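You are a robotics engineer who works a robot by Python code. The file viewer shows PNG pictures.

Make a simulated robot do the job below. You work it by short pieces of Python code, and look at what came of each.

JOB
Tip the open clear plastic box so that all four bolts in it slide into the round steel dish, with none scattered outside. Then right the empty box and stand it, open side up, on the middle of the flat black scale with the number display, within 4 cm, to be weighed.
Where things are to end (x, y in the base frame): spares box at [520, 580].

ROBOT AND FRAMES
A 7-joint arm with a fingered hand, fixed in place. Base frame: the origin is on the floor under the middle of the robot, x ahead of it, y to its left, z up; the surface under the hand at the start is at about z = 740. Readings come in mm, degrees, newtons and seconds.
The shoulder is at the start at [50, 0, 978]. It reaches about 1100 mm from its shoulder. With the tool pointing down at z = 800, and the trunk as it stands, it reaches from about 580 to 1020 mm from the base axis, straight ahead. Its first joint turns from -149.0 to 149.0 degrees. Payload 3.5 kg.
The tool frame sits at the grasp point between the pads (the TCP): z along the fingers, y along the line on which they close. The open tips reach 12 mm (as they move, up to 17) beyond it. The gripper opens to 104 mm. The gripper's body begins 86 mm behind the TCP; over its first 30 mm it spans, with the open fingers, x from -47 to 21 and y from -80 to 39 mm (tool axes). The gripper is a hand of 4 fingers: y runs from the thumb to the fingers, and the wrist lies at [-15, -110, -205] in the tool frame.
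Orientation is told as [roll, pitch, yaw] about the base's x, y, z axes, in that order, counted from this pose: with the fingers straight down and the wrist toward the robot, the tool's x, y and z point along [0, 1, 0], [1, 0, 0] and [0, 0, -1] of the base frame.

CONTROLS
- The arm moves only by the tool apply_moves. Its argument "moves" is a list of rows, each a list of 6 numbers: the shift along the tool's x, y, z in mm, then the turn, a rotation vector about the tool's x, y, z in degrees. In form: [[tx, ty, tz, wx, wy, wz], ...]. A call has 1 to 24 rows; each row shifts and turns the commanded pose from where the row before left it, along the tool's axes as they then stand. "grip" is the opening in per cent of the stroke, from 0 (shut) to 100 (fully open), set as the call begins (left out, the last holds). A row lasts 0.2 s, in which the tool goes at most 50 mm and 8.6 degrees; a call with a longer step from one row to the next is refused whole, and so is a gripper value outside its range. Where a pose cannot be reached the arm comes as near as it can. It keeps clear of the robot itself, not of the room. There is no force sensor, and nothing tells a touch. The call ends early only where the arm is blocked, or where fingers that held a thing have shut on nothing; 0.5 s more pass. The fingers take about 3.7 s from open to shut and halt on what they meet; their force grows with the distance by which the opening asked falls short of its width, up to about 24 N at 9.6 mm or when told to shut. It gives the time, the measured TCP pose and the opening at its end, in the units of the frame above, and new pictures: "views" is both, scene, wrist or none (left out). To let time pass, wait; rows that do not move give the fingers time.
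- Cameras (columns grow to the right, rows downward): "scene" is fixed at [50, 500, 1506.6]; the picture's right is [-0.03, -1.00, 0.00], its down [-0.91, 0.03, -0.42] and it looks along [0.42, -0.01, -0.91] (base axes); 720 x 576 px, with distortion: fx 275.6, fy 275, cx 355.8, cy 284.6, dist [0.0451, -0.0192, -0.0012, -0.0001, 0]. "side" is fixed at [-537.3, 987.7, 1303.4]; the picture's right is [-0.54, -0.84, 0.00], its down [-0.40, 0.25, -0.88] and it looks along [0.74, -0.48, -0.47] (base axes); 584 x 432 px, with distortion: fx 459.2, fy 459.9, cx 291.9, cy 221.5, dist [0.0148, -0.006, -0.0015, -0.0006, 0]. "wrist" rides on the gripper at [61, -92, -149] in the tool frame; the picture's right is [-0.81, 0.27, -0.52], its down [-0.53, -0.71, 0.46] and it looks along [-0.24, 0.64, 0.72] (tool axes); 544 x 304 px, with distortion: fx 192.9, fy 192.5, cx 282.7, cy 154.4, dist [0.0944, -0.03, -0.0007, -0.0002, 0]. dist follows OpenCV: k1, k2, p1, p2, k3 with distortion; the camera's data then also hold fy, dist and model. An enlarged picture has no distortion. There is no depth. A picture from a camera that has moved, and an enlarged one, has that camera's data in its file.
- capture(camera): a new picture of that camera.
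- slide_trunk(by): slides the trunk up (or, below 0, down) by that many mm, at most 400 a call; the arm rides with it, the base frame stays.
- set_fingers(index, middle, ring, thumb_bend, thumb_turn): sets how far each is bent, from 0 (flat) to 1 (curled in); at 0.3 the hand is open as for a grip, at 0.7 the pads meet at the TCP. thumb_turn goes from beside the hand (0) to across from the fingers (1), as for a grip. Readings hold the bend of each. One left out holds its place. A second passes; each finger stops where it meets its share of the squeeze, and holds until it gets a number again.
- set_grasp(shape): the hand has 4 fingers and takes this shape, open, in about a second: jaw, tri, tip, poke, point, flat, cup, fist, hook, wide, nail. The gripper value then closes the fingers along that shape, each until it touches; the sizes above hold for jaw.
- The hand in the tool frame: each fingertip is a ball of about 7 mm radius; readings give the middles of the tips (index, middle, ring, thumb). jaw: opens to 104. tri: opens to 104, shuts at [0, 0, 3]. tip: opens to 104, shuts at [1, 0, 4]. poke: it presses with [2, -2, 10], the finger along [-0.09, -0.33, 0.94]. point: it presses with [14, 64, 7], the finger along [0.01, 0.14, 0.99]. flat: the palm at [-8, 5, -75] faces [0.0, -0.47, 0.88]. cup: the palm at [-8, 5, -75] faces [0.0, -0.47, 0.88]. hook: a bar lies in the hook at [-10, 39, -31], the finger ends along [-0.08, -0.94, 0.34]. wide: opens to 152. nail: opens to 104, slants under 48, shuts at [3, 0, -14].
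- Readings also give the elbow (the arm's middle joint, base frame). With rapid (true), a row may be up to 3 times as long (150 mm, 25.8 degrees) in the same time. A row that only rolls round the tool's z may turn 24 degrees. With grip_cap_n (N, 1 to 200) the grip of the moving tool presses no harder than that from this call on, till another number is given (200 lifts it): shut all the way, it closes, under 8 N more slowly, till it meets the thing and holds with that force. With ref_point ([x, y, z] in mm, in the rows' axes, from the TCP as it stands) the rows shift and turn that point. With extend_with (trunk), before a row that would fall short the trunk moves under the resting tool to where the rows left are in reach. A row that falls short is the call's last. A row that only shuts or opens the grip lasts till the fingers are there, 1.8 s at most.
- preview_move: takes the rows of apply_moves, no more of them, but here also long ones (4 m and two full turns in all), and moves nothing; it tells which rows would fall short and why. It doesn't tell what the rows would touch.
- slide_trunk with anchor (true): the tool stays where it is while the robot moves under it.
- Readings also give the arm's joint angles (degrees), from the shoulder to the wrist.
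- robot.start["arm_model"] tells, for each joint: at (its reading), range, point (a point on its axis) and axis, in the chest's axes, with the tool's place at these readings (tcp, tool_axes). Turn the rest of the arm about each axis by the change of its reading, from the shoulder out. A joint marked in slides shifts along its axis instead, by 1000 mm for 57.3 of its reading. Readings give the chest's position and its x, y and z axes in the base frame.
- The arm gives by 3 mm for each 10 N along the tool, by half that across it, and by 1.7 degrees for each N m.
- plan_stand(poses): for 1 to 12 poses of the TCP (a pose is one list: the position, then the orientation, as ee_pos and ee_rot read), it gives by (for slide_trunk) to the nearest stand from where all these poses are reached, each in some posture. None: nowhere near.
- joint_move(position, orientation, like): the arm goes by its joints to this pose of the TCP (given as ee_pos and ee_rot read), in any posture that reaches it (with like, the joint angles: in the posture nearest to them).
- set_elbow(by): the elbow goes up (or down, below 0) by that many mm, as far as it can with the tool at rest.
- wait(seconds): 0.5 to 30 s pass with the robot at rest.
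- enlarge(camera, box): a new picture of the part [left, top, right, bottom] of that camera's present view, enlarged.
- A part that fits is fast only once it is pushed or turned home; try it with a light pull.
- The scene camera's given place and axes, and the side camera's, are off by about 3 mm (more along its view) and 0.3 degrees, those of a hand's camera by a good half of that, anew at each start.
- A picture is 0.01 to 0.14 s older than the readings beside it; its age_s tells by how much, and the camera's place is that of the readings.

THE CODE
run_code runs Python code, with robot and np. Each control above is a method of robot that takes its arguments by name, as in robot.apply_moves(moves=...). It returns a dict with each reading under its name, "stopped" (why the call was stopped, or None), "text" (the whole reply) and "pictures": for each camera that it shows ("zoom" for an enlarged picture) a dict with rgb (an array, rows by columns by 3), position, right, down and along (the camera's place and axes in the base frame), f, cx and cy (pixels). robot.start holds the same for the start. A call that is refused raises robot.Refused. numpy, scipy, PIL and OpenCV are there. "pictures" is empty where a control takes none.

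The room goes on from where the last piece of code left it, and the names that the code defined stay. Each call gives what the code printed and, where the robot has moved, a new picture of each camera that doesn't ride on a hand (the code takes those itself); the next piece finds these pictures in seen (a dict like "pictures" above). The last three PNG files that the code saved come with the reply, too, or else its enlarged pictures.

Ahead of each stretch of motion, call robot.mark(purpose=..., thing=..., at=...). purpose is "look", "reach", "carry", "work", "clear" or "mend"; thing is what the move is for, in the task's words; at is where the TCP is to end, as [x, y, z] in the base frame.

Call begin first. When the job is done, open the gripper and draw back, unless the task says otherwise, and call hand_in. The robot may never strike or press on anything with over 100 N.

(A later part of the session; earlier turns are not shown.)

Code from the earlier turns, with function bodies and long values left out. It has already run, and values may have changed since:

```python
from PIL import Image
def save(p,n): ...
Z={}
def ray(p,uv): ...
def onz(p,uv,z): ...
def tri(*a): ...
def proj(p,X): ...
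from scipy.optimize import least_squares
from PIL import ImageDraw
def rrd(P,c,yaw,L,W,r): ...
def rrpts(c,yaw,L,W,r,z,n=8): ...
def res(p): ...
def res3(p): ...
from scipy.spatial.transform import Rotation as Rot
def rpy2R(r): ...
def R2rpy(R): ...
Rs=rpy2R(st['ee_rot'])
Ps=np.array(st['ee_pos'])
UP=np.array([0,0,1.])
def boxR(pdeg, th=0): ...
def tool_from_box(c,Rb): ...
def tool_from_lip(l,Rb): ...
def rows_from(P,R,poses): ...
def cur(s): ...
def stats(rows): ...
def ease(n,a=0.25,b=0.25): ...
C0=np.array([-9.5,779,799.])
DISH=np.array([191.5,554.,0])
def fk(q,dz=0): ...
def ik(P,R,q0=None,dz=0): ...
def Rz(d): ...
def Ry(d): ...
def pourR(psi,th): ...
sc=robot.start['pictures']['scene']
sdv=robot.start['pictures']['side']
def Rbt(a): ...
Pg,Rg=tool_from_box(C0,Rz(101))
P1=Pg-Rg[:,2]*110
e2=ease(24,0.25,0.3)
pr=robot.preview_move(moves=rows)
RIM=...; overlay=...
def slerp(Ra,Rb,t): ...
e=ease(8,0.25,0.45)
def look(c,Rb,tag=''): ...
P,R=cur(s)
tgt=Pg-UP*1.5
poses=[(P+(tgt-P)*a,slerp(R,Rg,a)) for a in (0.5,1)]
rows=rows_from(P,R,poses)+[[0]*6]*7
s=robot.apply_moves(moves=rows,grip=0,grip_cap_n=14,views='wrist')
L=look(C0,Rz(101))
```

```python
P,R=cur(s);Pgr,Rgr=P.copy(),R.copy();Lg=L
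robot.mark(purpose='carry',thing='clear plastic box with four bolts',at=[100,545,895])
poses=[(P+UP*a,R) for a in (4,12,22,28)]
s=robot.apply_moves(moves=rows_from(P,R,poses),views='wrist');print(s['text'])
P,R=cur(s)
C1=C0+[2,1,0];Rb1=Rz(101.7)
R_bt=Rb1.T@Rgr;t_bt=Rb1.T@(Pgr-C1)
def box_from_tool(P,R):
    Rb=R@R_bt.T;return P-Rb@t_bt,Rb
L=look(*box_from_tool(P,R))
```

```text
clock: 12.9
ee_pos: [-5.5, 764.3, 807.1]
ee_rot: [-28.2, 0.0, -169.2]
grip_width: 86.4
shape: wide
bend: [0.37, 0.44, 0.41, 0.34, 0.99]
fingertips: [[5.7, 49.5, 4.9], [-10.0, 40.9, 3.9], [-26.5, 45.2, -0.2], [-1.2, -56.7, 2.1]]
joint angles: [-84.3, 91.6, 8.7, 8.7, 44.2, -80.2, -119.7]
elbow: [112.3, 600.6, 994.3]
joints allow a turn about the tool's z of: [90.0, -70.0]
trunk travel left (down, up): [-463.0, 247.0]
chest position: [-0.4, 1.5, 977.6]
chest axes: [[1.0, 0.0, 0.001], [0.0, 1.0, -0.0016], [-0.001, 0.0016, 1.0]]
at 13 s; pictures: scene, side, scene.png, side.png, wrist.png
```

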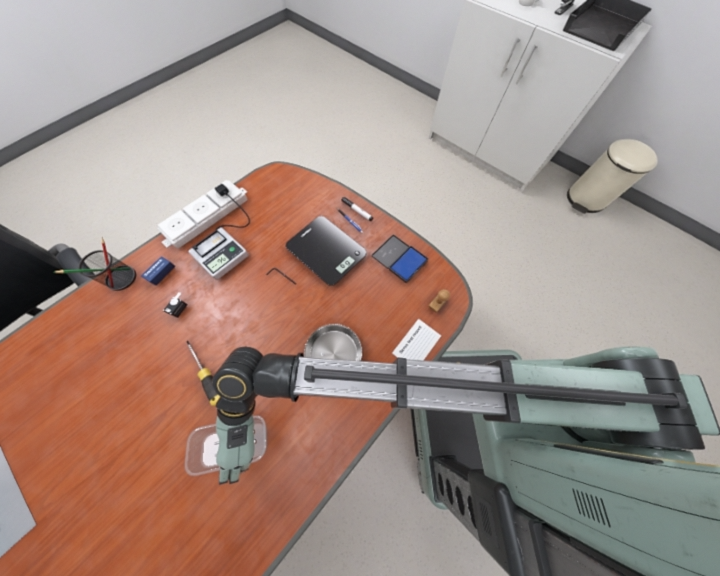

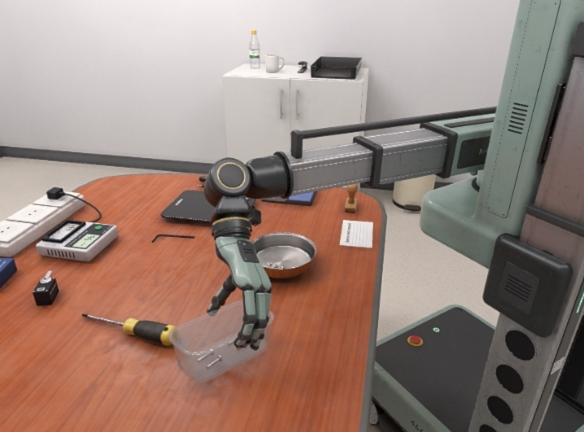

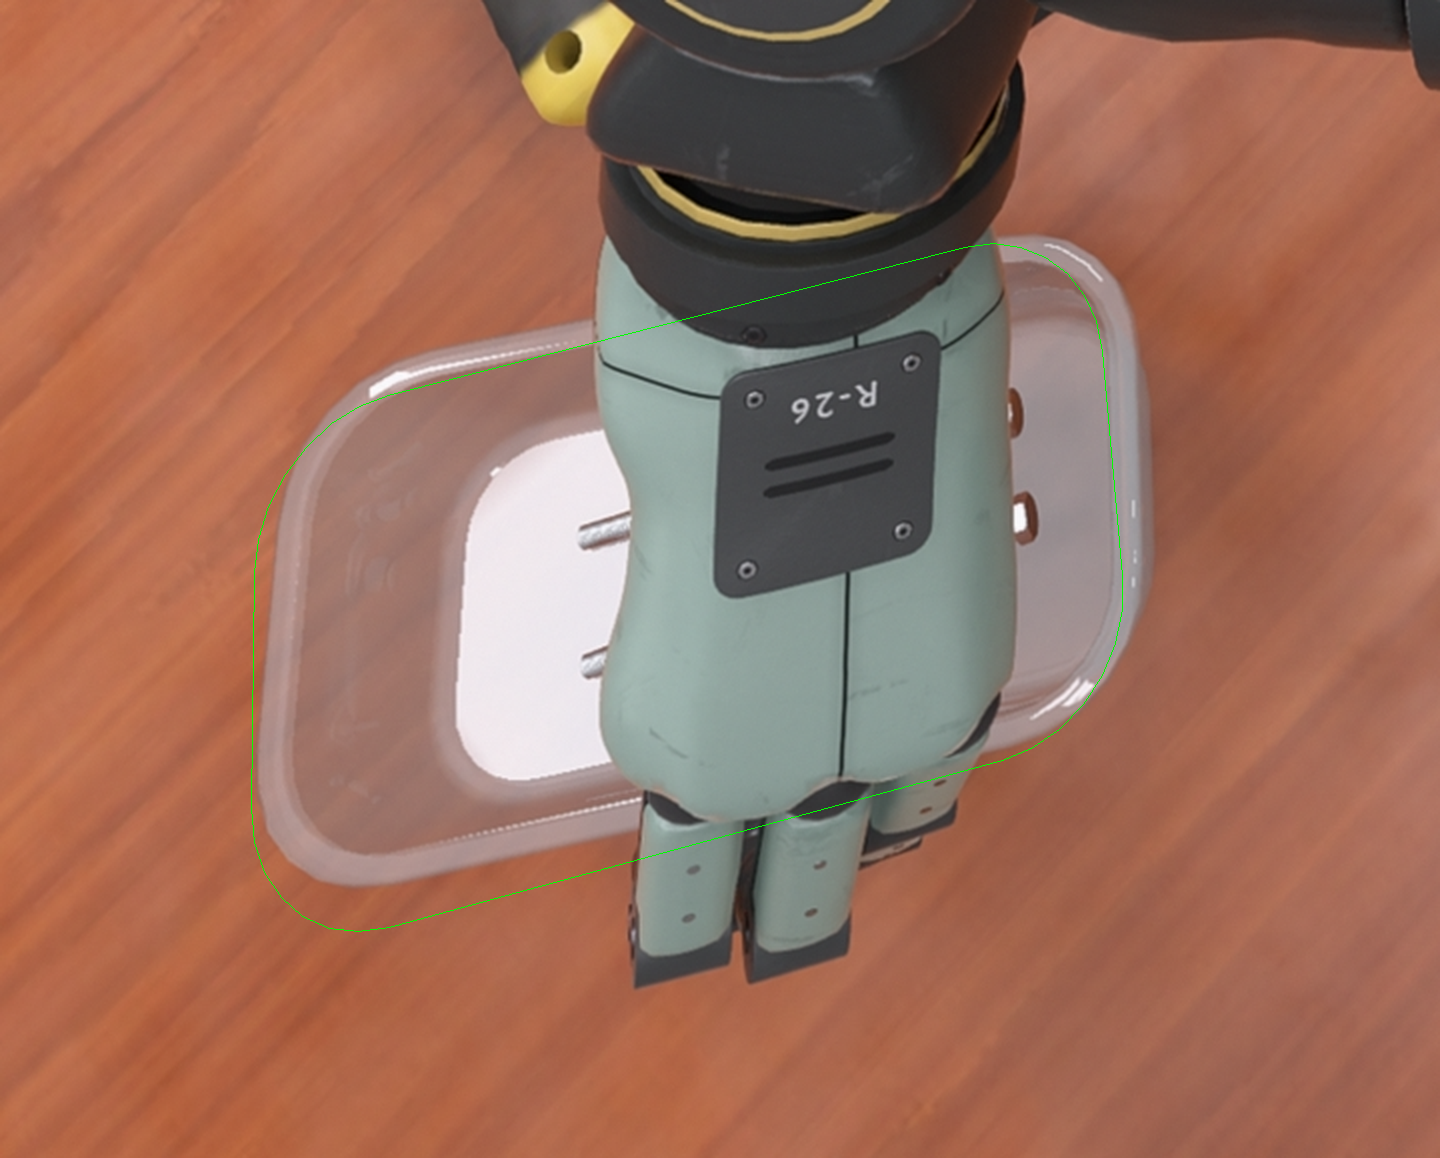

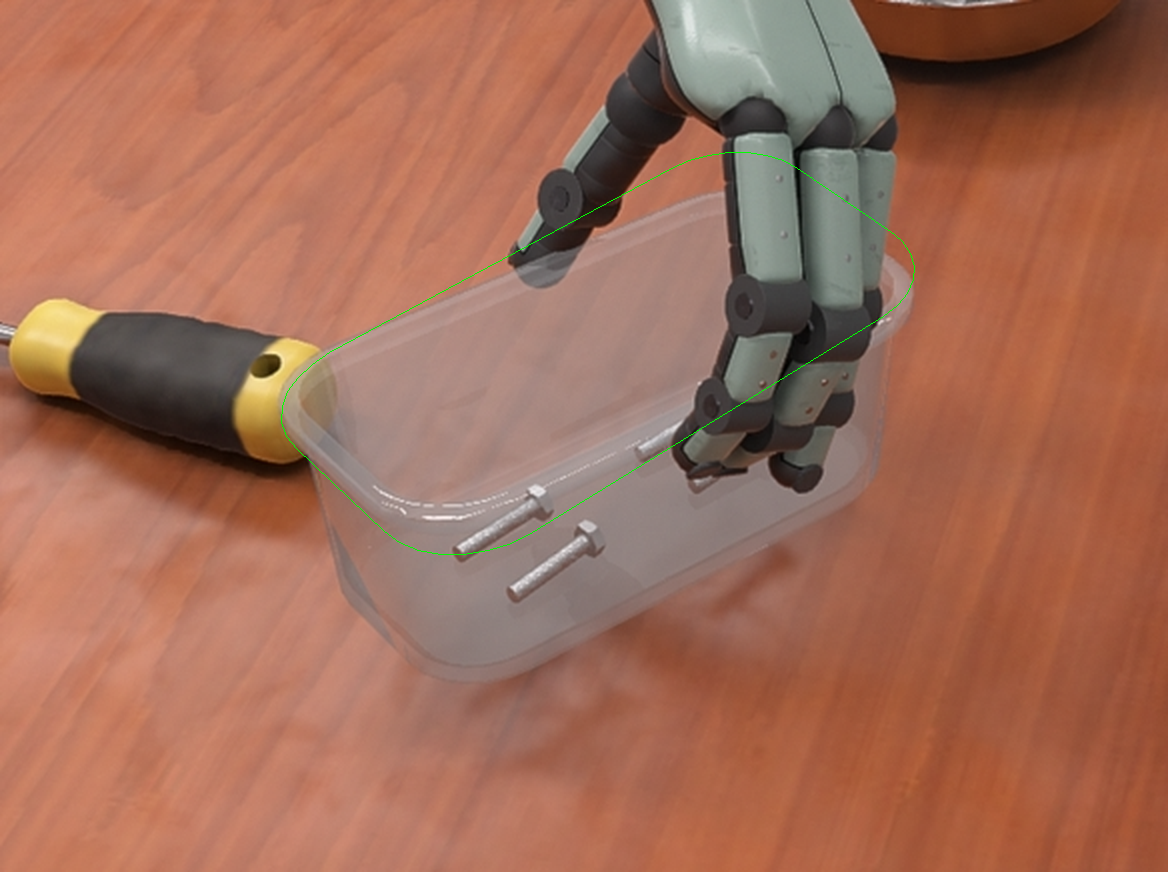

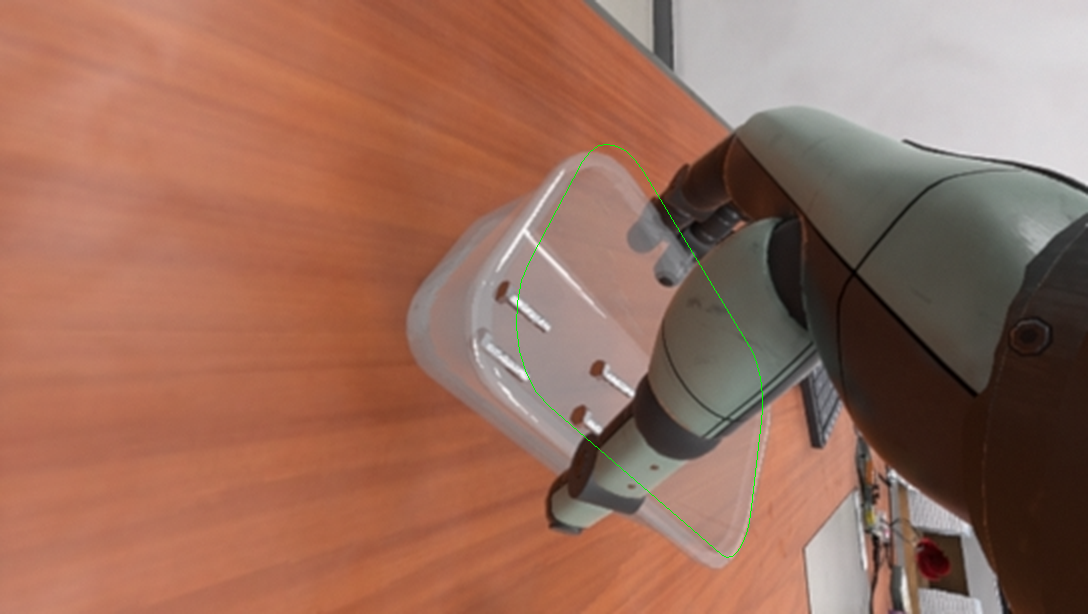

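```python
RD=rrpts(np.zeros(2),0,162,89.5,25,0,n=24)
def polyd(q,pts):
    a=q;b=np.roll(q,-1,0);ab=b-a;out=[]
    for p in pts:
        t=np.clip(((p-a)*ab).sum(1)/np.maximum((ab*ab).sum(1),1e-9),0,1);d=np.linalg.norm(a+ab*t[:,None]-p,axis=1);i=d.argmin()
        out.append(d[i]*np.sign(ab[i,0]*(p-a[i])[1]-ab[i,1]*(p-a[i])[0]))
    return np.array(out)
def fitbox(L,obs,c,Rb):
    def f(x):
        R_=Rb@Rot.from_rotvec(x[3:],degrees=True).as_matrix();o=[]
        for cam,pts in obs.items():
            off=np.array([-1.5,-2.5,0]) if cam=='side' else 0
            q=(proj(L[cam],RD@R_.T+c+x[:3]+off)+.5)*2
            sc_=((c-L[cam]['position'])@L[cam]['along'])/L[cam]['f']/2
            o.append(polyd(q,np.array(pts,float))*sc_)
        return np.concatenate(o)
    r=least_squares(f,np.zeros(6),diff_step=None,x_scale=1.0);print('delta',r.x,'rms',np.sqrt((r.fun**2).mean()))
    return c+r.x[:3],Rb@Rot.from_rotvec(r.x[3:],degrees=True).as_matrix()
obs={'scene':[(258,790),(280,850),(360,886),(500,862),(630,832),(1000,750),(1090,700),(1138,590),(1140,450),(1130,310),(1090,250),(1020,236),(580,322),(440,350),(340,410),(290,490),(272,620)],
'side':[(281,400),(300,365),(400,318),(500,272),(650,210),(715,192),(912,290),(900,325),(600,470),(480,520),(420,520),(350,495),(300,440)],
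'wrist':[(590,152),(560,168),(520,225),(480,290),(470,340),(485,395),(530,440),(680,548),(720,567),(750,535),(768,430),(625,175)]}
c,Rb=fitbox(L,obs,*box_from_tool(P,R))
print(c,Rot.from_matrix(Rb).as_euler('xyz',degrees=True))
print('tips in box frame',(np.array(s['fingertips'])@R.T+P-c)@Rb)
s2=robot.wait(seconds=1.5);print(s2['text'])
L2=look(c,Rb)
```

```text
delta [ 4.5 -0.9 -5.3  4.7 -4.3 -2.1] rms 1.1691979512554522
[ -2.3 778.8 819.3] [ 4.9 -4.3 99.4]
tips in box frame [[-19.1  53.2 -22.5]
 [ -5.   45.6 -14.5]
 [  8.3  51.1  -4.5]
 [-11.3 -52.   -8.3]]
clock: 14.4
ee_pos: [-5.6, 764.3, 807.0]
ee_rot: [-28.2, 0.0, -169.2]
grip_width: 86.4
shape: wide
bend: [0.37, 0.44, 0.41, 0.34, 0.99]
fingertips: [[5.7, 49.5, 4.9], [-10.0, 40.9, 3.9], [-26.5, 45.2, -0.2], [-1.2, -56.7, 2.1]]
joint angles: [-84.3, 91.6, 8.7, 8.7, 44.2, -80.2, -119.7]
elbow: [112.3, 600.6, 994.3]
trunk travel left (down, up): [-463.0, 247.0]
chest position: [-0.4, 1.5, 977.6]
chest axes: [[1.0, 0.0, 0.001], [0.0, 1.0, -0.0016], [-0.001, 0.0016, 1.0]]
at 14 s; pictures: scene, side, scene.png, side.png, wrist.png
```

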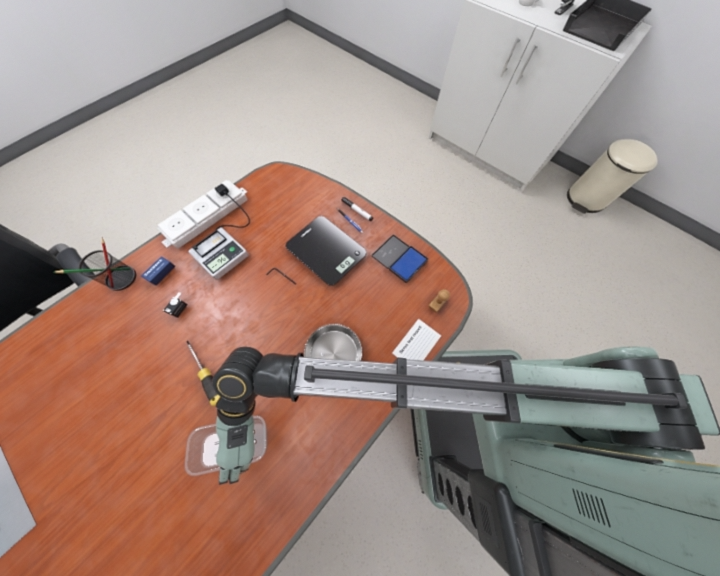

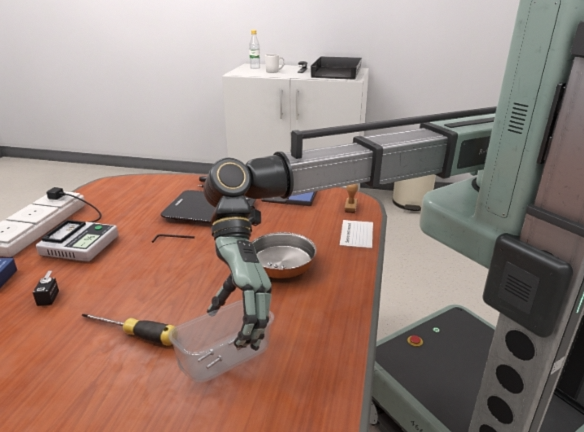

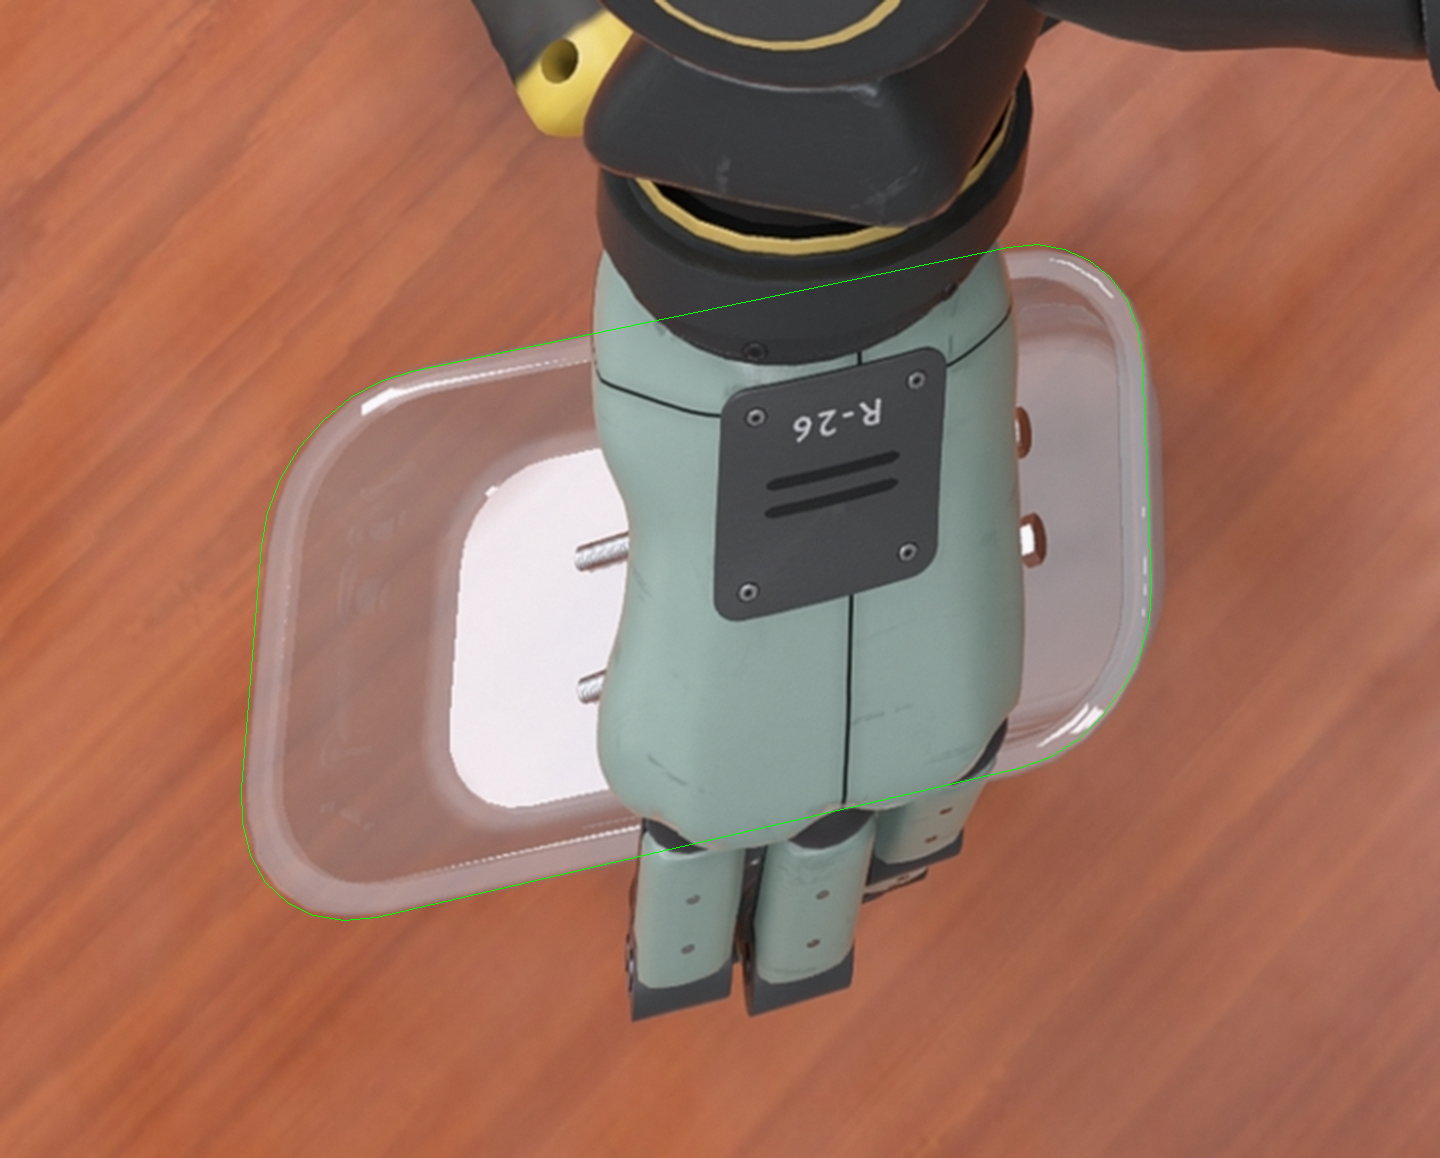

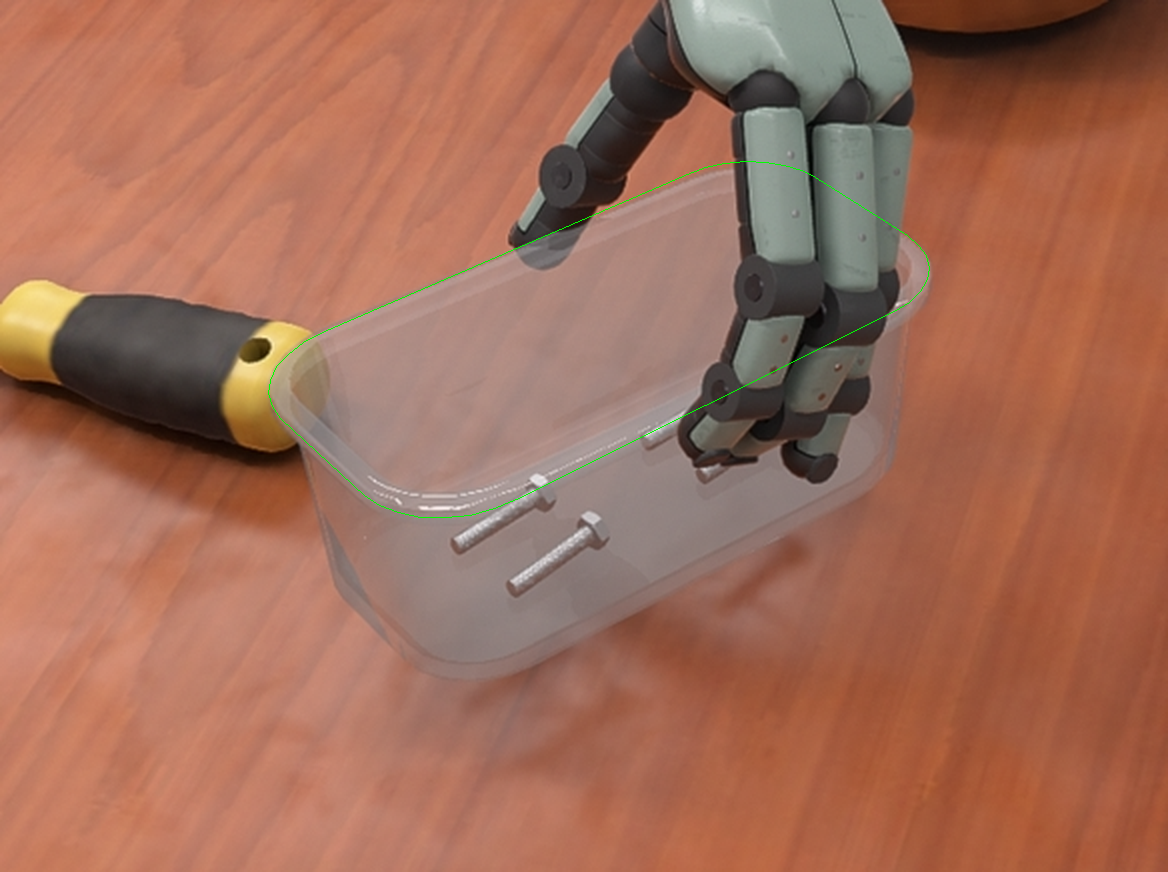

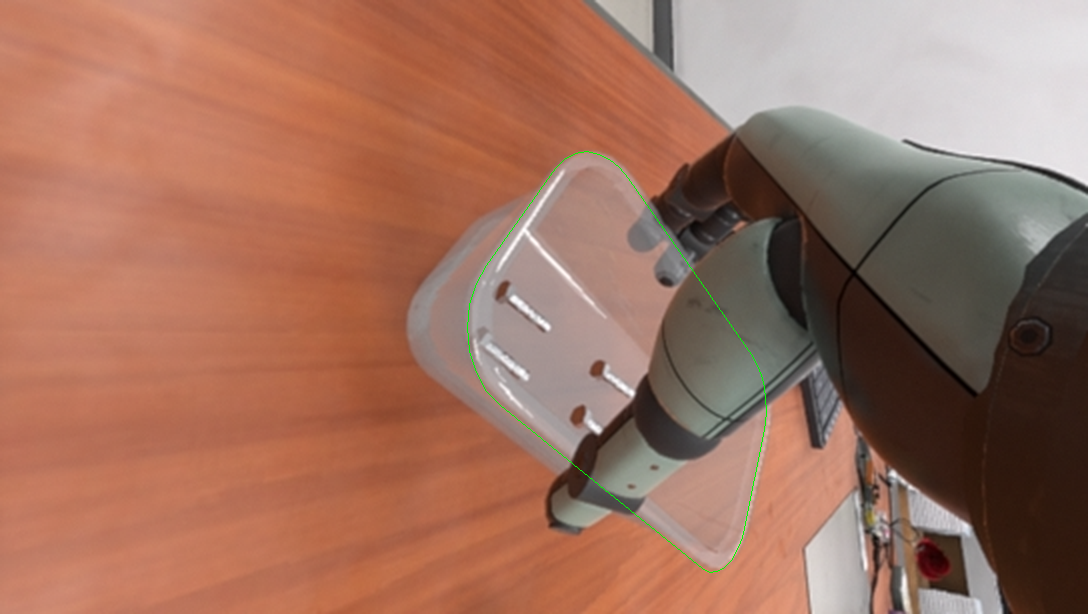

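```python
s=s2;P,R=cur(s)
R_bt=Rb.T@R;t_bt=Rb.T@(P-c);c_l,Rb_l=c.copy(),Rb.copy()
BETA=28
LIP=np.array([56+25*np.cos(np.radians(BETA)),20+25*np.sin(np.radians(BETA)),0])
def dense(Pp,step=4):
    o=[]
    for a,b in zip(Pp,np.roll(Pp,-1,0)):
        n=max(1,int(np.linalg.norm(b-a)/step));o+= [a+(b-a)*k/n for k in range(n)]
    return np.array(o)
BOX=np.concatenate([dense(rrpts(np.zeros(2),0,163,90,25,z)) for z in (2,-4)]+[dense(rrpts(np.zeros(2),0,154-9*t,81-9*t,21,-58*t)) for t in np.linspace(0,1,12)])
ang=np.radians(np.arange(0,360,3))
DP=np.concatenate([np.stack([DISH[0]+r*np.cos(ang),DISH[1]+r*np.sin(ang),ang*0+z],1) for r,z in [(75,784),(71,782),(69,775),(67,767),(65,759)]+[(r,758) for r in range(0,64,8)]])
from scipy.spatial import cKDTree
DT=cKDTree(DP)
def clear(P,R):
    c,Rb=box_from_tool(P,R);B=BOX@Rb.T+c;return DT.query(B)[0].min(),B[:,2].min()
PSI=12;pv=Rz(PSI)[:,0]
TH=[0,20,45,70,85,100,115,130];LZ=[862,856,843,820,805,790,780,784];LX=[-30,-22,-14,-10,-10,-12,-15,-15]
def pourpose(th):
    return tool_from_lip(DISH+pv*np.interp(th,TH,LX)+UP*np.interp(th,TH,LZ),pourR(PSI,th))
q=np.array(s['joint angles'])
for th in range(0,131,10):
    p,r=pourpose(th);q=ik(p,r,[-80,100,3,3,0,-80,0] if th==0 else q);print(th,p,'wrist',p+r@[-15,-110,-205],q,np.array(clear(p,r)))
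```

```text
0 [ 65.5 547.3 850.3] wrist [ -24.9  474.2 1052.4] [-99.   98.7   2.5   2.5 -31.8 -75.9  16.2] [ 20. 804.]
10 [ 68.9 548.  863.9] wrist [  14.3  482.5 1080.9] [-94.2 101.9   2.7   2.7 -20.2 -78.4  11.7] [ 22.7 803.7]
20 [ 75.  549.3 877.4] wrist [  58.3  491.9 1102.7] [-89.  104.1   3.1   3.1  -8.7 -81.6   7.9] [ 25.7 805. ]
30 [ 83.2 551.1 888. ] wrist [ 105.2  501.8 1114.8] [-83.7 105.1   3.5   3.5   2.3 -85.    5. ] [ 26.8 805.7]
40 [ 93.9 553.3 897.5] wrist [ 154.3  512.3 1118.9] [-78.5 105.    4.    4.   12.8 -88.8   2.8] [ 27.6 807.8]
50 [106.3 556.  903.4] wrist [ 203.5  522.7 1112.6] [-73.6 103.8   4.6   4.6  22.7 -92.6   1.5] [ 27.2 809. ]
60 [119.9 558.9 905.3] wrist [ 251.3  532.9 1096.1] [-69.3 101.6   5.2   5.2  32.  -96.2   0.7] [ 26.4 809.2]
70 [135.2 562.1 904.9] wrist [ 297.3  542.7 1071.4] [-65.5  98.8   5.8   5.8  40.7 -99.9   0.6] [ 26.8 809.9]
80 [150.3 565.3 901.1] wrist [ 338.3  551.4 1038.3] [ -62.4   95.4    6.4    6.4   49.  -103.4    1.1] [ 26.8 808.9]
90 [165.6 568.6 894.6] wrist [374.2 559.  998.3] [ -59.9   91.7    7.1    7.1   57.  -106.7    2.2] [ 27.1 799.6]
100 [180.5 571.7 885.2] wrist [403.7 565.3 952.2] [ -57.9   87.7    7.7    7.7   64.8 -109.8    3.8] [ 27.3 789.2]
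110 [194.6 574.8 876.2] wrist [426.  570.  904.5] [ -56.6   83.8    8.2    8.2   72.7 -112.7    6.1] [ 24.5 782.3]
120 [209.1 577.8 869.1] wrist [441.9 573.4 857.8] [ -55.6   80.1    8.7    8.7   80.7 -115.3    9.4] [ 22.1 780. ]
130 [223.5 580.9 864. ] wrist [451.  575.3 813.5] [ -55.1   76.7    9.2    9.2   89.2 -117.5   13.5] [ 24.5 782.4]
at 14 s; pictures: none, as the robot has not moved
```

```python
TH=[0,20,45,70,85,100,115,130];LZ=[866,860,842,814,797,783,778,800];LX=[-30,-22,-14,-10,-10,-12,-15,-15];PS_=[16,16,14,6,2,-2,-4,-4]
def pourpose(th,psi=None):
    psi=np.interp(th,TH,PS_) if psi is None else psi
    return tool_from_lip(DISH+Rz(psi)[:,0]*np.interp(th,TH,LX)+UP*np.interp(th,TH,LZ),pourR(psi,th))
def ss(x): x=np.clip(x,0,1);return x*x*(3-2*x)
P,R=cur(s)
N=24;ey=ease(N,0.2,0.45);poses=[]
tilt0=Rz(-99.4)@Rb_l
for i in range(N):
    t=(i+1)/N;th=45*ss((t-0.45)/0.55);psi=(99.4+BETA)+(14-99.4-BETA)*ey[i]
    Rb_=pourR(psi,th)@slerp(tilt0,np.eye(3),ss(t/0.3))
    pe,_=pourpose(th,14+0.35*(psi-14))
    b=ss((t-0.06)/0.72)
    p=P+(pe-P)*b;p[2]=P[2]+(pe[2]-P[2])*ss(t/0.3)
    poses.append((p,Rb_@R_bt))
q=np.array(s['joint angles'])
for p,r in poses:
    q=ik(p,r,q);cc,rb=box_from_tool(p,r);print(p,'lip',cc+rb@LIP,q,np.array(clear(p,r)))
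rows=rows_from(P,R,poses);stats(rows)
pr=robot.preview_move(moves=rows);print(pr['text'])
ok='every row is in reach' in pr['text'] and min(clear(p,r)[0] for p,r in poses)>12 and np.linalg.norm(np.array(rows)[:,3:],axis=1).max()<8.6
if ok:
    robot.mark(purpose='carry',thing='clear plastic box with four bolts, to the steel dish',at=[float(x) for x in poses[-1][0]])
    s=robot.apply_moves(moves=rows,views='wrist');print(s['text'])
    L=look(*box_from_tool(*cur(s)))
```

```text
[ -5.6 764.3 809.5] lip [-45.1 850.9 829.8] [ -84.6   91.5    8.8    8.8   43.5  -79.5 -118.6] [141.8 757. ]
[ -5.3 763.4 815.9] lip [-41.7 851.6 835. ] [ -84.9   92.3    8.6    8.6   42.1  -78.6 -116. ] [142.6 764.3]
[ -3.2 757.5 824.8] lip [-34.2 848.1 842.2] [ -85.3   93.3    8.3    8.3   40.   -77.2 -111.8] [140.7 774.4]
[  0.4 746.9 834.6] lip [-22.6 840.2 850.1] [ -85.7   94.4    7.9    7.9   37.2  -75.3 -106.1] [136.6 785.5]
[  5.2 732.6 843.8] lip [ -7.2 828.2 857.5] [-86.2  95.6   7.3   7.3  33.7 -72.9 -99. ] [127.4 796. ]
[ 10.7 715.4 850.8] lip [ 10.  811.9 863.2] [-86.7  96.7   6.6   6.6  29.9 -70.5 -91.3] [116.2 804. ]
[ 16.8 696.  854.2] lip [ 27.8 792.  865.9] [-87.2  97.4   5.8   5.8  26.1 -68.  -83.8] [105.  807.9]
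[ 23.1 675.4 854.3] lip [ 45.8 769.3 866. ] [-87.7  97.7   5.    5.   22.1 -65.3 -76.3] [ 93.9 808. ]
[ 29.5 654.2 854.3] lip [ 63.4 744.7 866. ] [-88.3  98.1   4.3   4.3  17.6 -63.1 -68.3] [ 77.9 808. ]
[ 35.7 633.2 854.3] lip [ 80.4 718.9 866. ] [-89.1  98.5   3.6   3.6  12.5 -61.5 -59.8] [ 56.9 808. ]
[ 41.7 613.1 854.4] lip [ 96.5 692.7 866. ] [-90.   98.9   3.    3.    7.  -60.6 -50.9] [ 35.2 808. ]
[ 47.3 594.5 855.7] lip [111.5 667.  865.7] [-90.8  99.5   2.5   2.5   1.8 -61.5 -41.9] [ 24.6 807.9]
[ 52.7 578.  858.8] lip [125.4 642.4 865. ] [-91.2 100.5   2.3   2.3  -2.  -64.4 -33.4] [ 24.5 807.7]
[ 58.  564.1 863.4] lip [138.  619.6 864. ] [-91.  101.7   2.3   2.3  -4.1 -68.4 -26.1] [ 23.7 807.6]
[ 63.4 553.1 869. ] lip [148.7 599.5 862.8] [-90.2 102.9   2.4   2.4  -4.2 -72.9 -20.3] [ 24.1 807.7]
[ 69.  545.1 875.3] lip [157.7 582.7 861.4] [-88.7 104.    2.6   2.6  -2.7 -77.2 -15.6] [ 26.4 808.2]
[ 74.7 540.5 881.8] lip [164.9 569.7 859.7] [-86.7 104.9   2.8   2.8  -0.2 -81.  -11.8] [ 29.  808.9]
[ 79.8 539.5 886.3] lip [169.8 560.9 856. ] [-84.5 105.3   3.1   3.1   3.  -84.   -8.6] [ 29.3 808.1]
[ 84.3 542.1 890.4] lip [172.7 556.8 852.4] [-82.4 105.4   3.5   3.5   6.6 -86.4  -5.9] [ 29.1 807.7]
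[ 88.7 545.3 894. ] lip [174.6 554.4 849.1] [-80.4 105.3   3.8   3.8  10.1 -88.2  -3.7] [ 28.6 807.6]
[ 93.  547.9 896.8] lip [176.  552.6 846.3] [-78.6 105.    4.    4.   13.3 -89.6  -2. ] [ 28.1 807.8]
[ 96.7 549.9 898.9] lip [177.1 551.5 844. ] [-77.1 104.8   4.2   4.2  15.9 -90.5  -0.8] [ 27.7 808. ]
[ 99.3 551.1 900.2] lip [177.7 550.8 842.5] [-76.2 104.6   4.3   4.3  17.7 -91.1  -0.2] [ 27.5 808.2]
[100.2 551.5 900.6] lip [177.9 550.6 842. ] [-75.8 104.5   4.3   4.3  18.3 -91.3   0.1] [ 27.4 808.3]
n 24 mm [ 2.5  6.5 10.8 14.9 17.7 19.4 20.5 21.6 22.1 21.9 21.  19.5 17.6 15.5
 13.5 11.6  9.8  6.9  6.6  6.5  5.8  4.7  3.1  1.1] deg [0.8 2.4 3.9 5.3 6.7 7.1 7.  7.  7.  7.  7.  7.1 7.4 7.6 7.4 7.2 7.  6.6
 6.1 5.4 4.6 3.5 2.3 0.8]
every row is in reach
fingertips at the last pose, as now bent (base frame): [[95.0, 597.0, 880.0], [111.0, 588.0, 879.0], [128.0, 590.0, 876.0], [100.0, 499.0, 920.0]]
clock: 19.6
ee_pos: [99.8, 552.7, 901.2]
ee_rot: [18.9, 22.0, 88.4]
grip_width: 86.1
shape: wide
bend: [0.36, 0.44, 0.41, 0.35, 0.99]
fingertips: [[6.0, 51.4, 4.3], [-10.0, 40.9, 3.9], [-28.1, 45.6, 0.1], [-1.3, -55.9, 2.0]]
joint angles: [-75.7, 104.8, 4.4, 4.4, 18.3, -91.7, -0.5]
elbow: [158.9, 423.0, 1096.5]
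joints allow a turn about the tool's z of: [70.0, -60.0]
trunk travel left (down, up): [-463.0, 247.0]
chest position: [-0.3, 1.2, 977.6]
chest axes: [[1.0, 0.0, 0.0009], [0.0, 1.0, -0.0013], [-0.0009, 0.0013, 1.0]]
at 20 s; pictures: scene, side, scene.png, side.png, wrist.png
```

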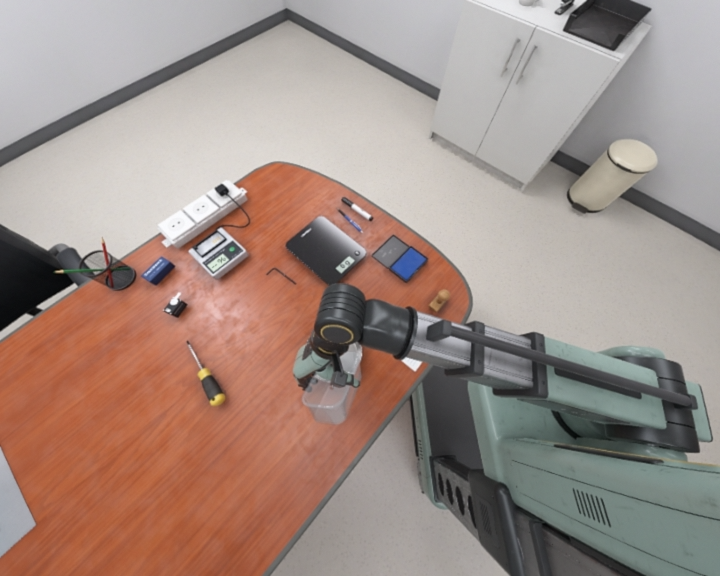

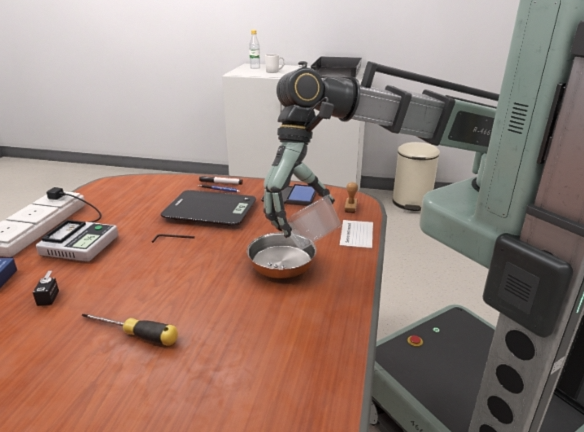

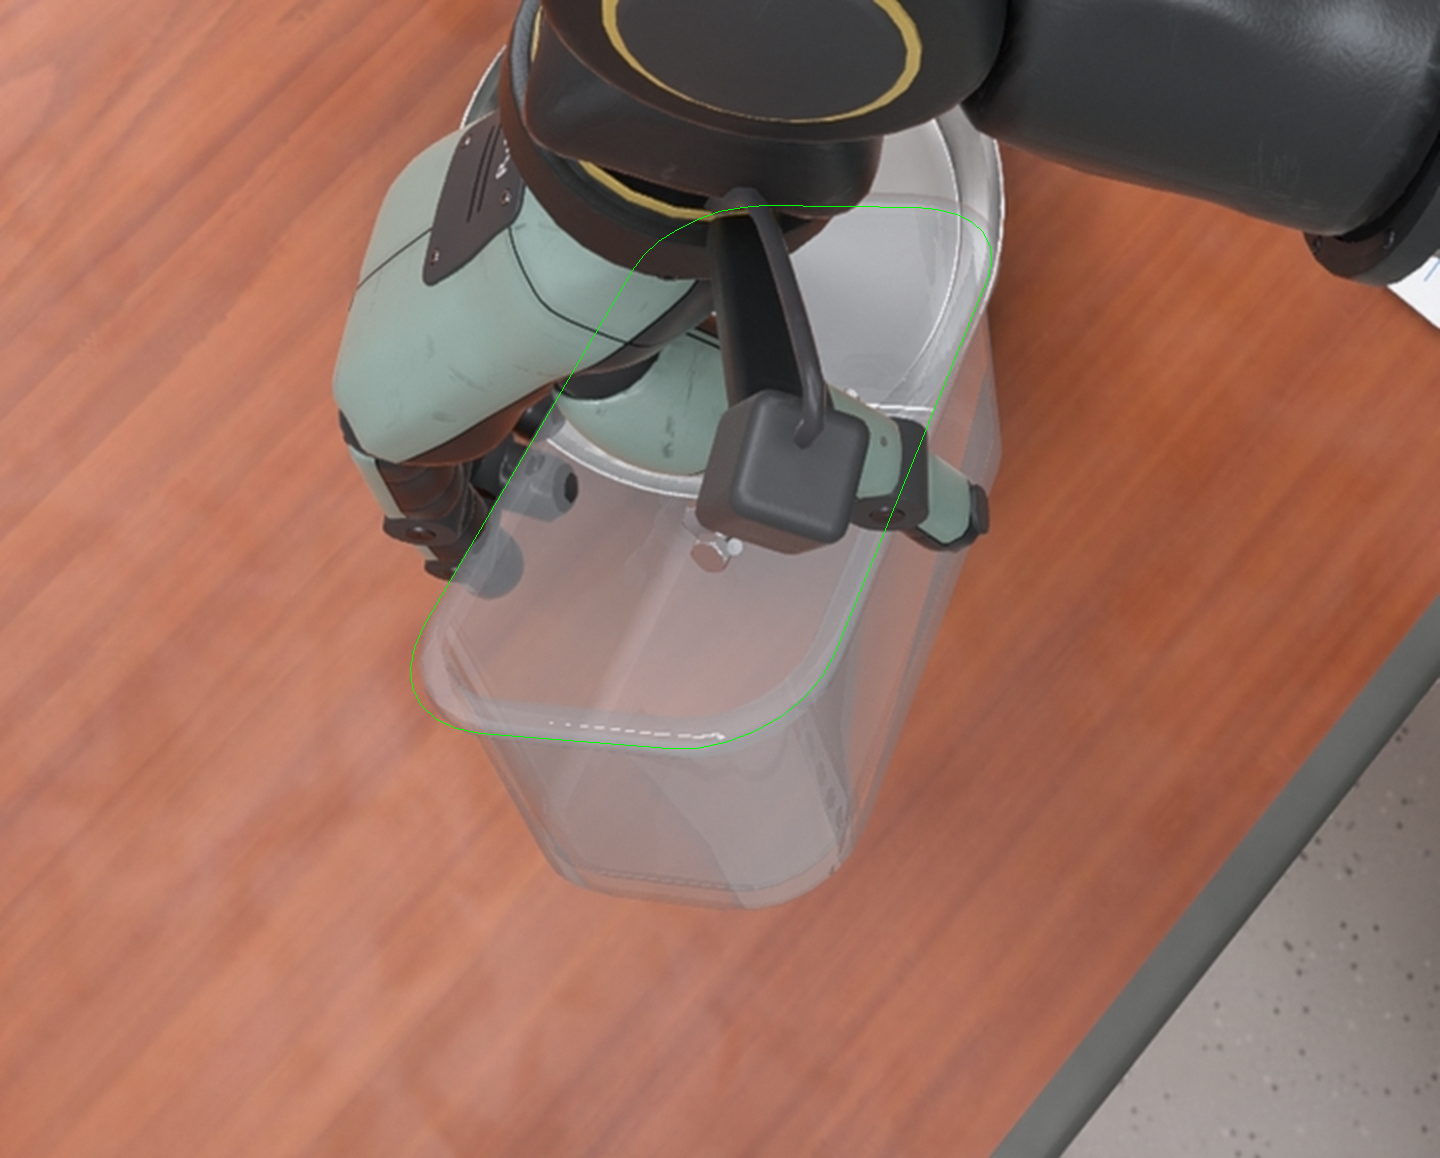

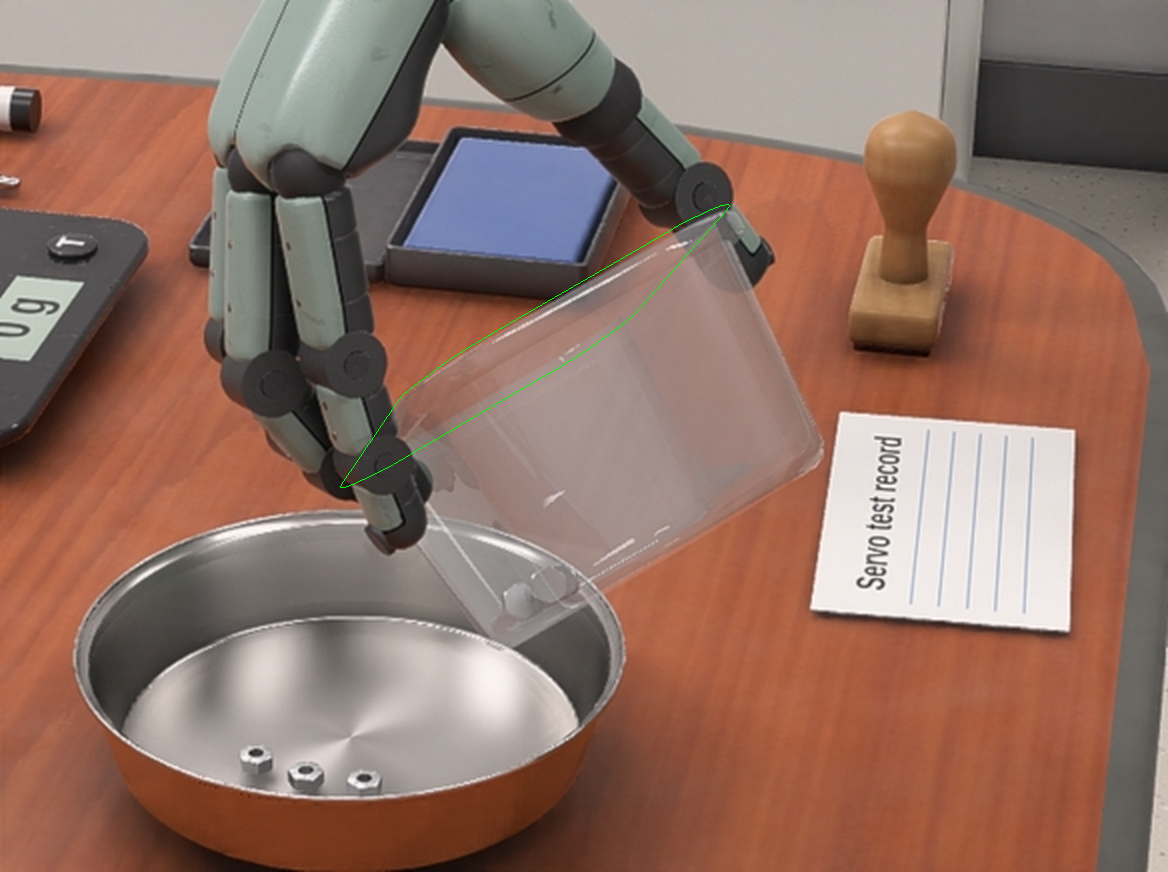

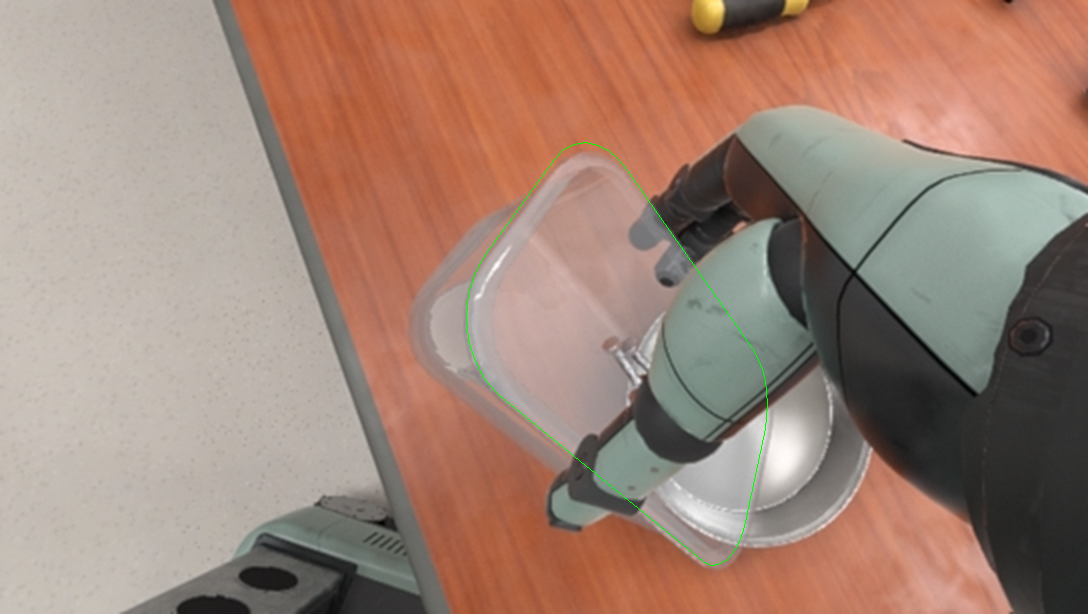

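```python
P,R=cur(s)
steps=[1.5,4,5.5,5.5,5.5,5,4.5,4,3.5,3,2.7,2.5,2.5,2.5,2.5,2.5,2.5,2.5,2.5,2.3,2,1.3,0.7]
ths=45+np.cumsum(steps)
poses=[pourpose(t) for t in ths]
q=np.array(s['joint angles'])
for t,(p,r) in zip(ths,poses):
    q=ik(p,r,q);print(round(t,1),p,'wrist',p+r@[-15,-110,-205],q,np.array(clear(p,r)))
rows=rows_from(P,R,poses);stats(rows)
pr=robot.preview_move(moves=rows);print(pr['text'])
ok='every row is in reach' in pr['text'] and min(clear(p,r)[0] for p,r in poses)>12
if ok:
    robot.mark(purpose='work',thing='tip the four bolts from the box into the steel dish',at=[float(x) for x in poses[-1][0]])
    s=robot.apply_moves(moves=rows,views='wrist');print(s['text'])
    L=look(*box_from_tool(*cur(s)))
```

```text
46.5 [102.  552.7 900.9] wrist [ 187.4  519.  1115.2] [-75.2 104.2   4.4   4.4  19.6 -91.7   0.3] [ 26.8 807.9]
50.5 [106.9 555.7 901.4] wrist [ 206.   523.3 1109.9] [-73.4 103.5   4.6   4.6  23.2 -92.7   1.1] [ 25.2 806.9]
56.0 [114.3 559.7 901.6] wrist [ 231.7  527.8 1100.5] [-71.  102.3   4.9   4.9  28.1 -93.8   2.2] [ 23.6 805.8]
61.5 [122.5 563.3 901.1] wrist [ 257.2  530.6 1088.6] [-68.7 100.9   5.2   5.2  33.  -94.8   3.2] [ 22.3 804.9]
67.0 [131.3 566.5 899.9] wrist [ 282.2  531.7 1074.2] [-66.4  99.3   5.4   5.4  37.8 -95.5   4.2] [ 21.4 804.2]
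72.0 [139.5 568.8 898.1] wrist [ 303.9  531.5 1059.1] [-64.5  97.7   5.6   5.6  42.2 -96.2   4.9] [ 20.7 803.6]
76.5 [146.7 570.4 895.9] wrist [ 322.4  530.6 1043.9] [-62.8  96.2   5.7   5.7  46.1 -96.7   5.5] [ 20.1 803.1]
80.5 [153.3 571.5 893.5] wrist [ 338.2  529.1 1029.1] [-61.4  94.8   5.9   5.9  49.6 -97.2   6. ] [ 19.7 801. ]
84.0 [159.2 572.4 891. ] wrist [ 351.3  527.2 1015.2] [-60.2  93.4   6.    6.   52.6 -97.5   6.4] [ 19.4 797.3]
87.0 [164.1 573.  889. ] wrist [ 361.8  525.3 1003.1] [-59.3  92.3   6.1   6.1  55.2 -97.8   6.7] [ 19.5 794.5]
89.7 [168.4 573.3 887.2] wrist [370.6 523.3 991.9] [-58.5  91.2   6.1   6.1  57.6 -98.    7. ] [ 19.7 792.2]
92.2 [172.5 573.6 885.3] wrist [378.4 521.2 981.1] [-57.8  90.2   6.2   6.2  59.7 -98.2   7.3] [ 19.9 789.8]
94.7 [176.5 573.8 883.2] wrist [385.8 518.9 969.9] [-57.1  89.2   6.3   6.3  61.9 -98.4   7.5] [ 20.2 787.4]
97.2 [180.6 573.9 880.9] wrist [392.8 516.5 958.4] [-56.4  88.1   6.3   6.3  64.  -98.5   7.8] [ 20.5 784.9]
99.7 [184.6 573.9 878.5] wrist [399.4 513.9 946.6] [-55.8  87.    6.4   6.4  66.2 -98.7   8. ] [ 20.7 782.5]
102.2 [188.4 573.8 877.2] wrist [405.5 512.3 935.8] [-55.2  86.    6.4   6.4  68.3 -99.1   8.2] [ 22.1 781.4]
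104.7 [192.2 573.6 875.9] wrist [411.3 510.8 924.9] [-54.7  85.    6.5   6.5  70.4 -99.6   8.4] [ 22.7 780.5]
107.2 [195.9 573.4 874.4] wrist [416.5 509.2 913.7] [ -54.2   84.     6.6    6.6   72.5 -100.     8.6] [ 21.9 779.6]
109.7 [199.6 573.2 872.8] wrist [421.3 507.6 902.2] [ -53.8   83.     6.7    6.7   74.6 -100.4    8.9] [ 21.  778.7]
112.0 [202.9 573.  871.1] wrist [425.3 506.1 891.5] [ -53.4   82.1    6.8    6.8   76.6 -100.8    9.1] [ 20.1 777.9]
114.0 [205.8 572.7 869.5] wrist [428.5 504.8 882. ] [ -53.1   81.2    6.8    6.8   78.3 -101.1    9.3] [ 19.3 777.1]
115.3 [207.7 572.6 869. ] wrist [430.4 504.1 876.3] [ -52.9   80.8    6.9    6.9   79.4 -101.4    9.5] [ 19.4 777.2]
116.0 [208.8 572.5 869.6] wrist [431.6 504.  874.2] [ -52.9   80.6    6.9    6.9   80.  -101.6    9.6] [ 20.4 778.2]
n 23 mm [2.2 5.8 8.4 8.9 9.4 8.7 7.7 7.1 6.5 5.3 4.7 4.5 4.6 4.6 4.7 4.  4.  4.
 4.  3.8 3.3 2.  1.3] deg [2.  4.2 5.8 5.8 5.8 5.2 4.7 4.1 3.6 3.1 2.8 2.6 2.6 2.6 2.6 2.5 2.5 2.5
 2.5 2.3 2.  1.3 0.7]
every row is in reach
fingertips at the last pose, as now bent (base frame): [[195.0, 620.0, 857.0], [197.0, 605.0, 845.0], [199.0, 602.0, 827.0], [219.0, 521.0, 889.0]]
clock: 24.6
ee_pos: [209.9, 571.6, 869.1]
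ee_rot: [96.6, 21.4, 102.8]
grip_width: 86.1
shape: wide
bend: [0.36, 0.44, 0.41, 0.35, 0.99]
fingertips: [[4.8, 51.0, 4.2], [-10.6, 40.6, 5.8], [-28.1, 45.6, 0.1], [-1.3, -55.9, 2.0]]
joint angles: [-52.6, 80.7, 6.9, 6.9, 80.1, -101.7, 9.7]
elbow: [372.8, 421.1, 890.4]
joints allow a turn about the tool's z of: [40.0, -70.0]
trunk travel left (down, up): [-463.0, 247.0]
chest position: [-0.0, 1.2, 977.6]
chest axes: [[1.0, 0.0, 0.0006], [0.0, 1.0, -0.0012], [-0.0006, 0.0012, 1.0]]
at 25 s; pictures: scene, side, scene.png, side.png, wrist.png
```

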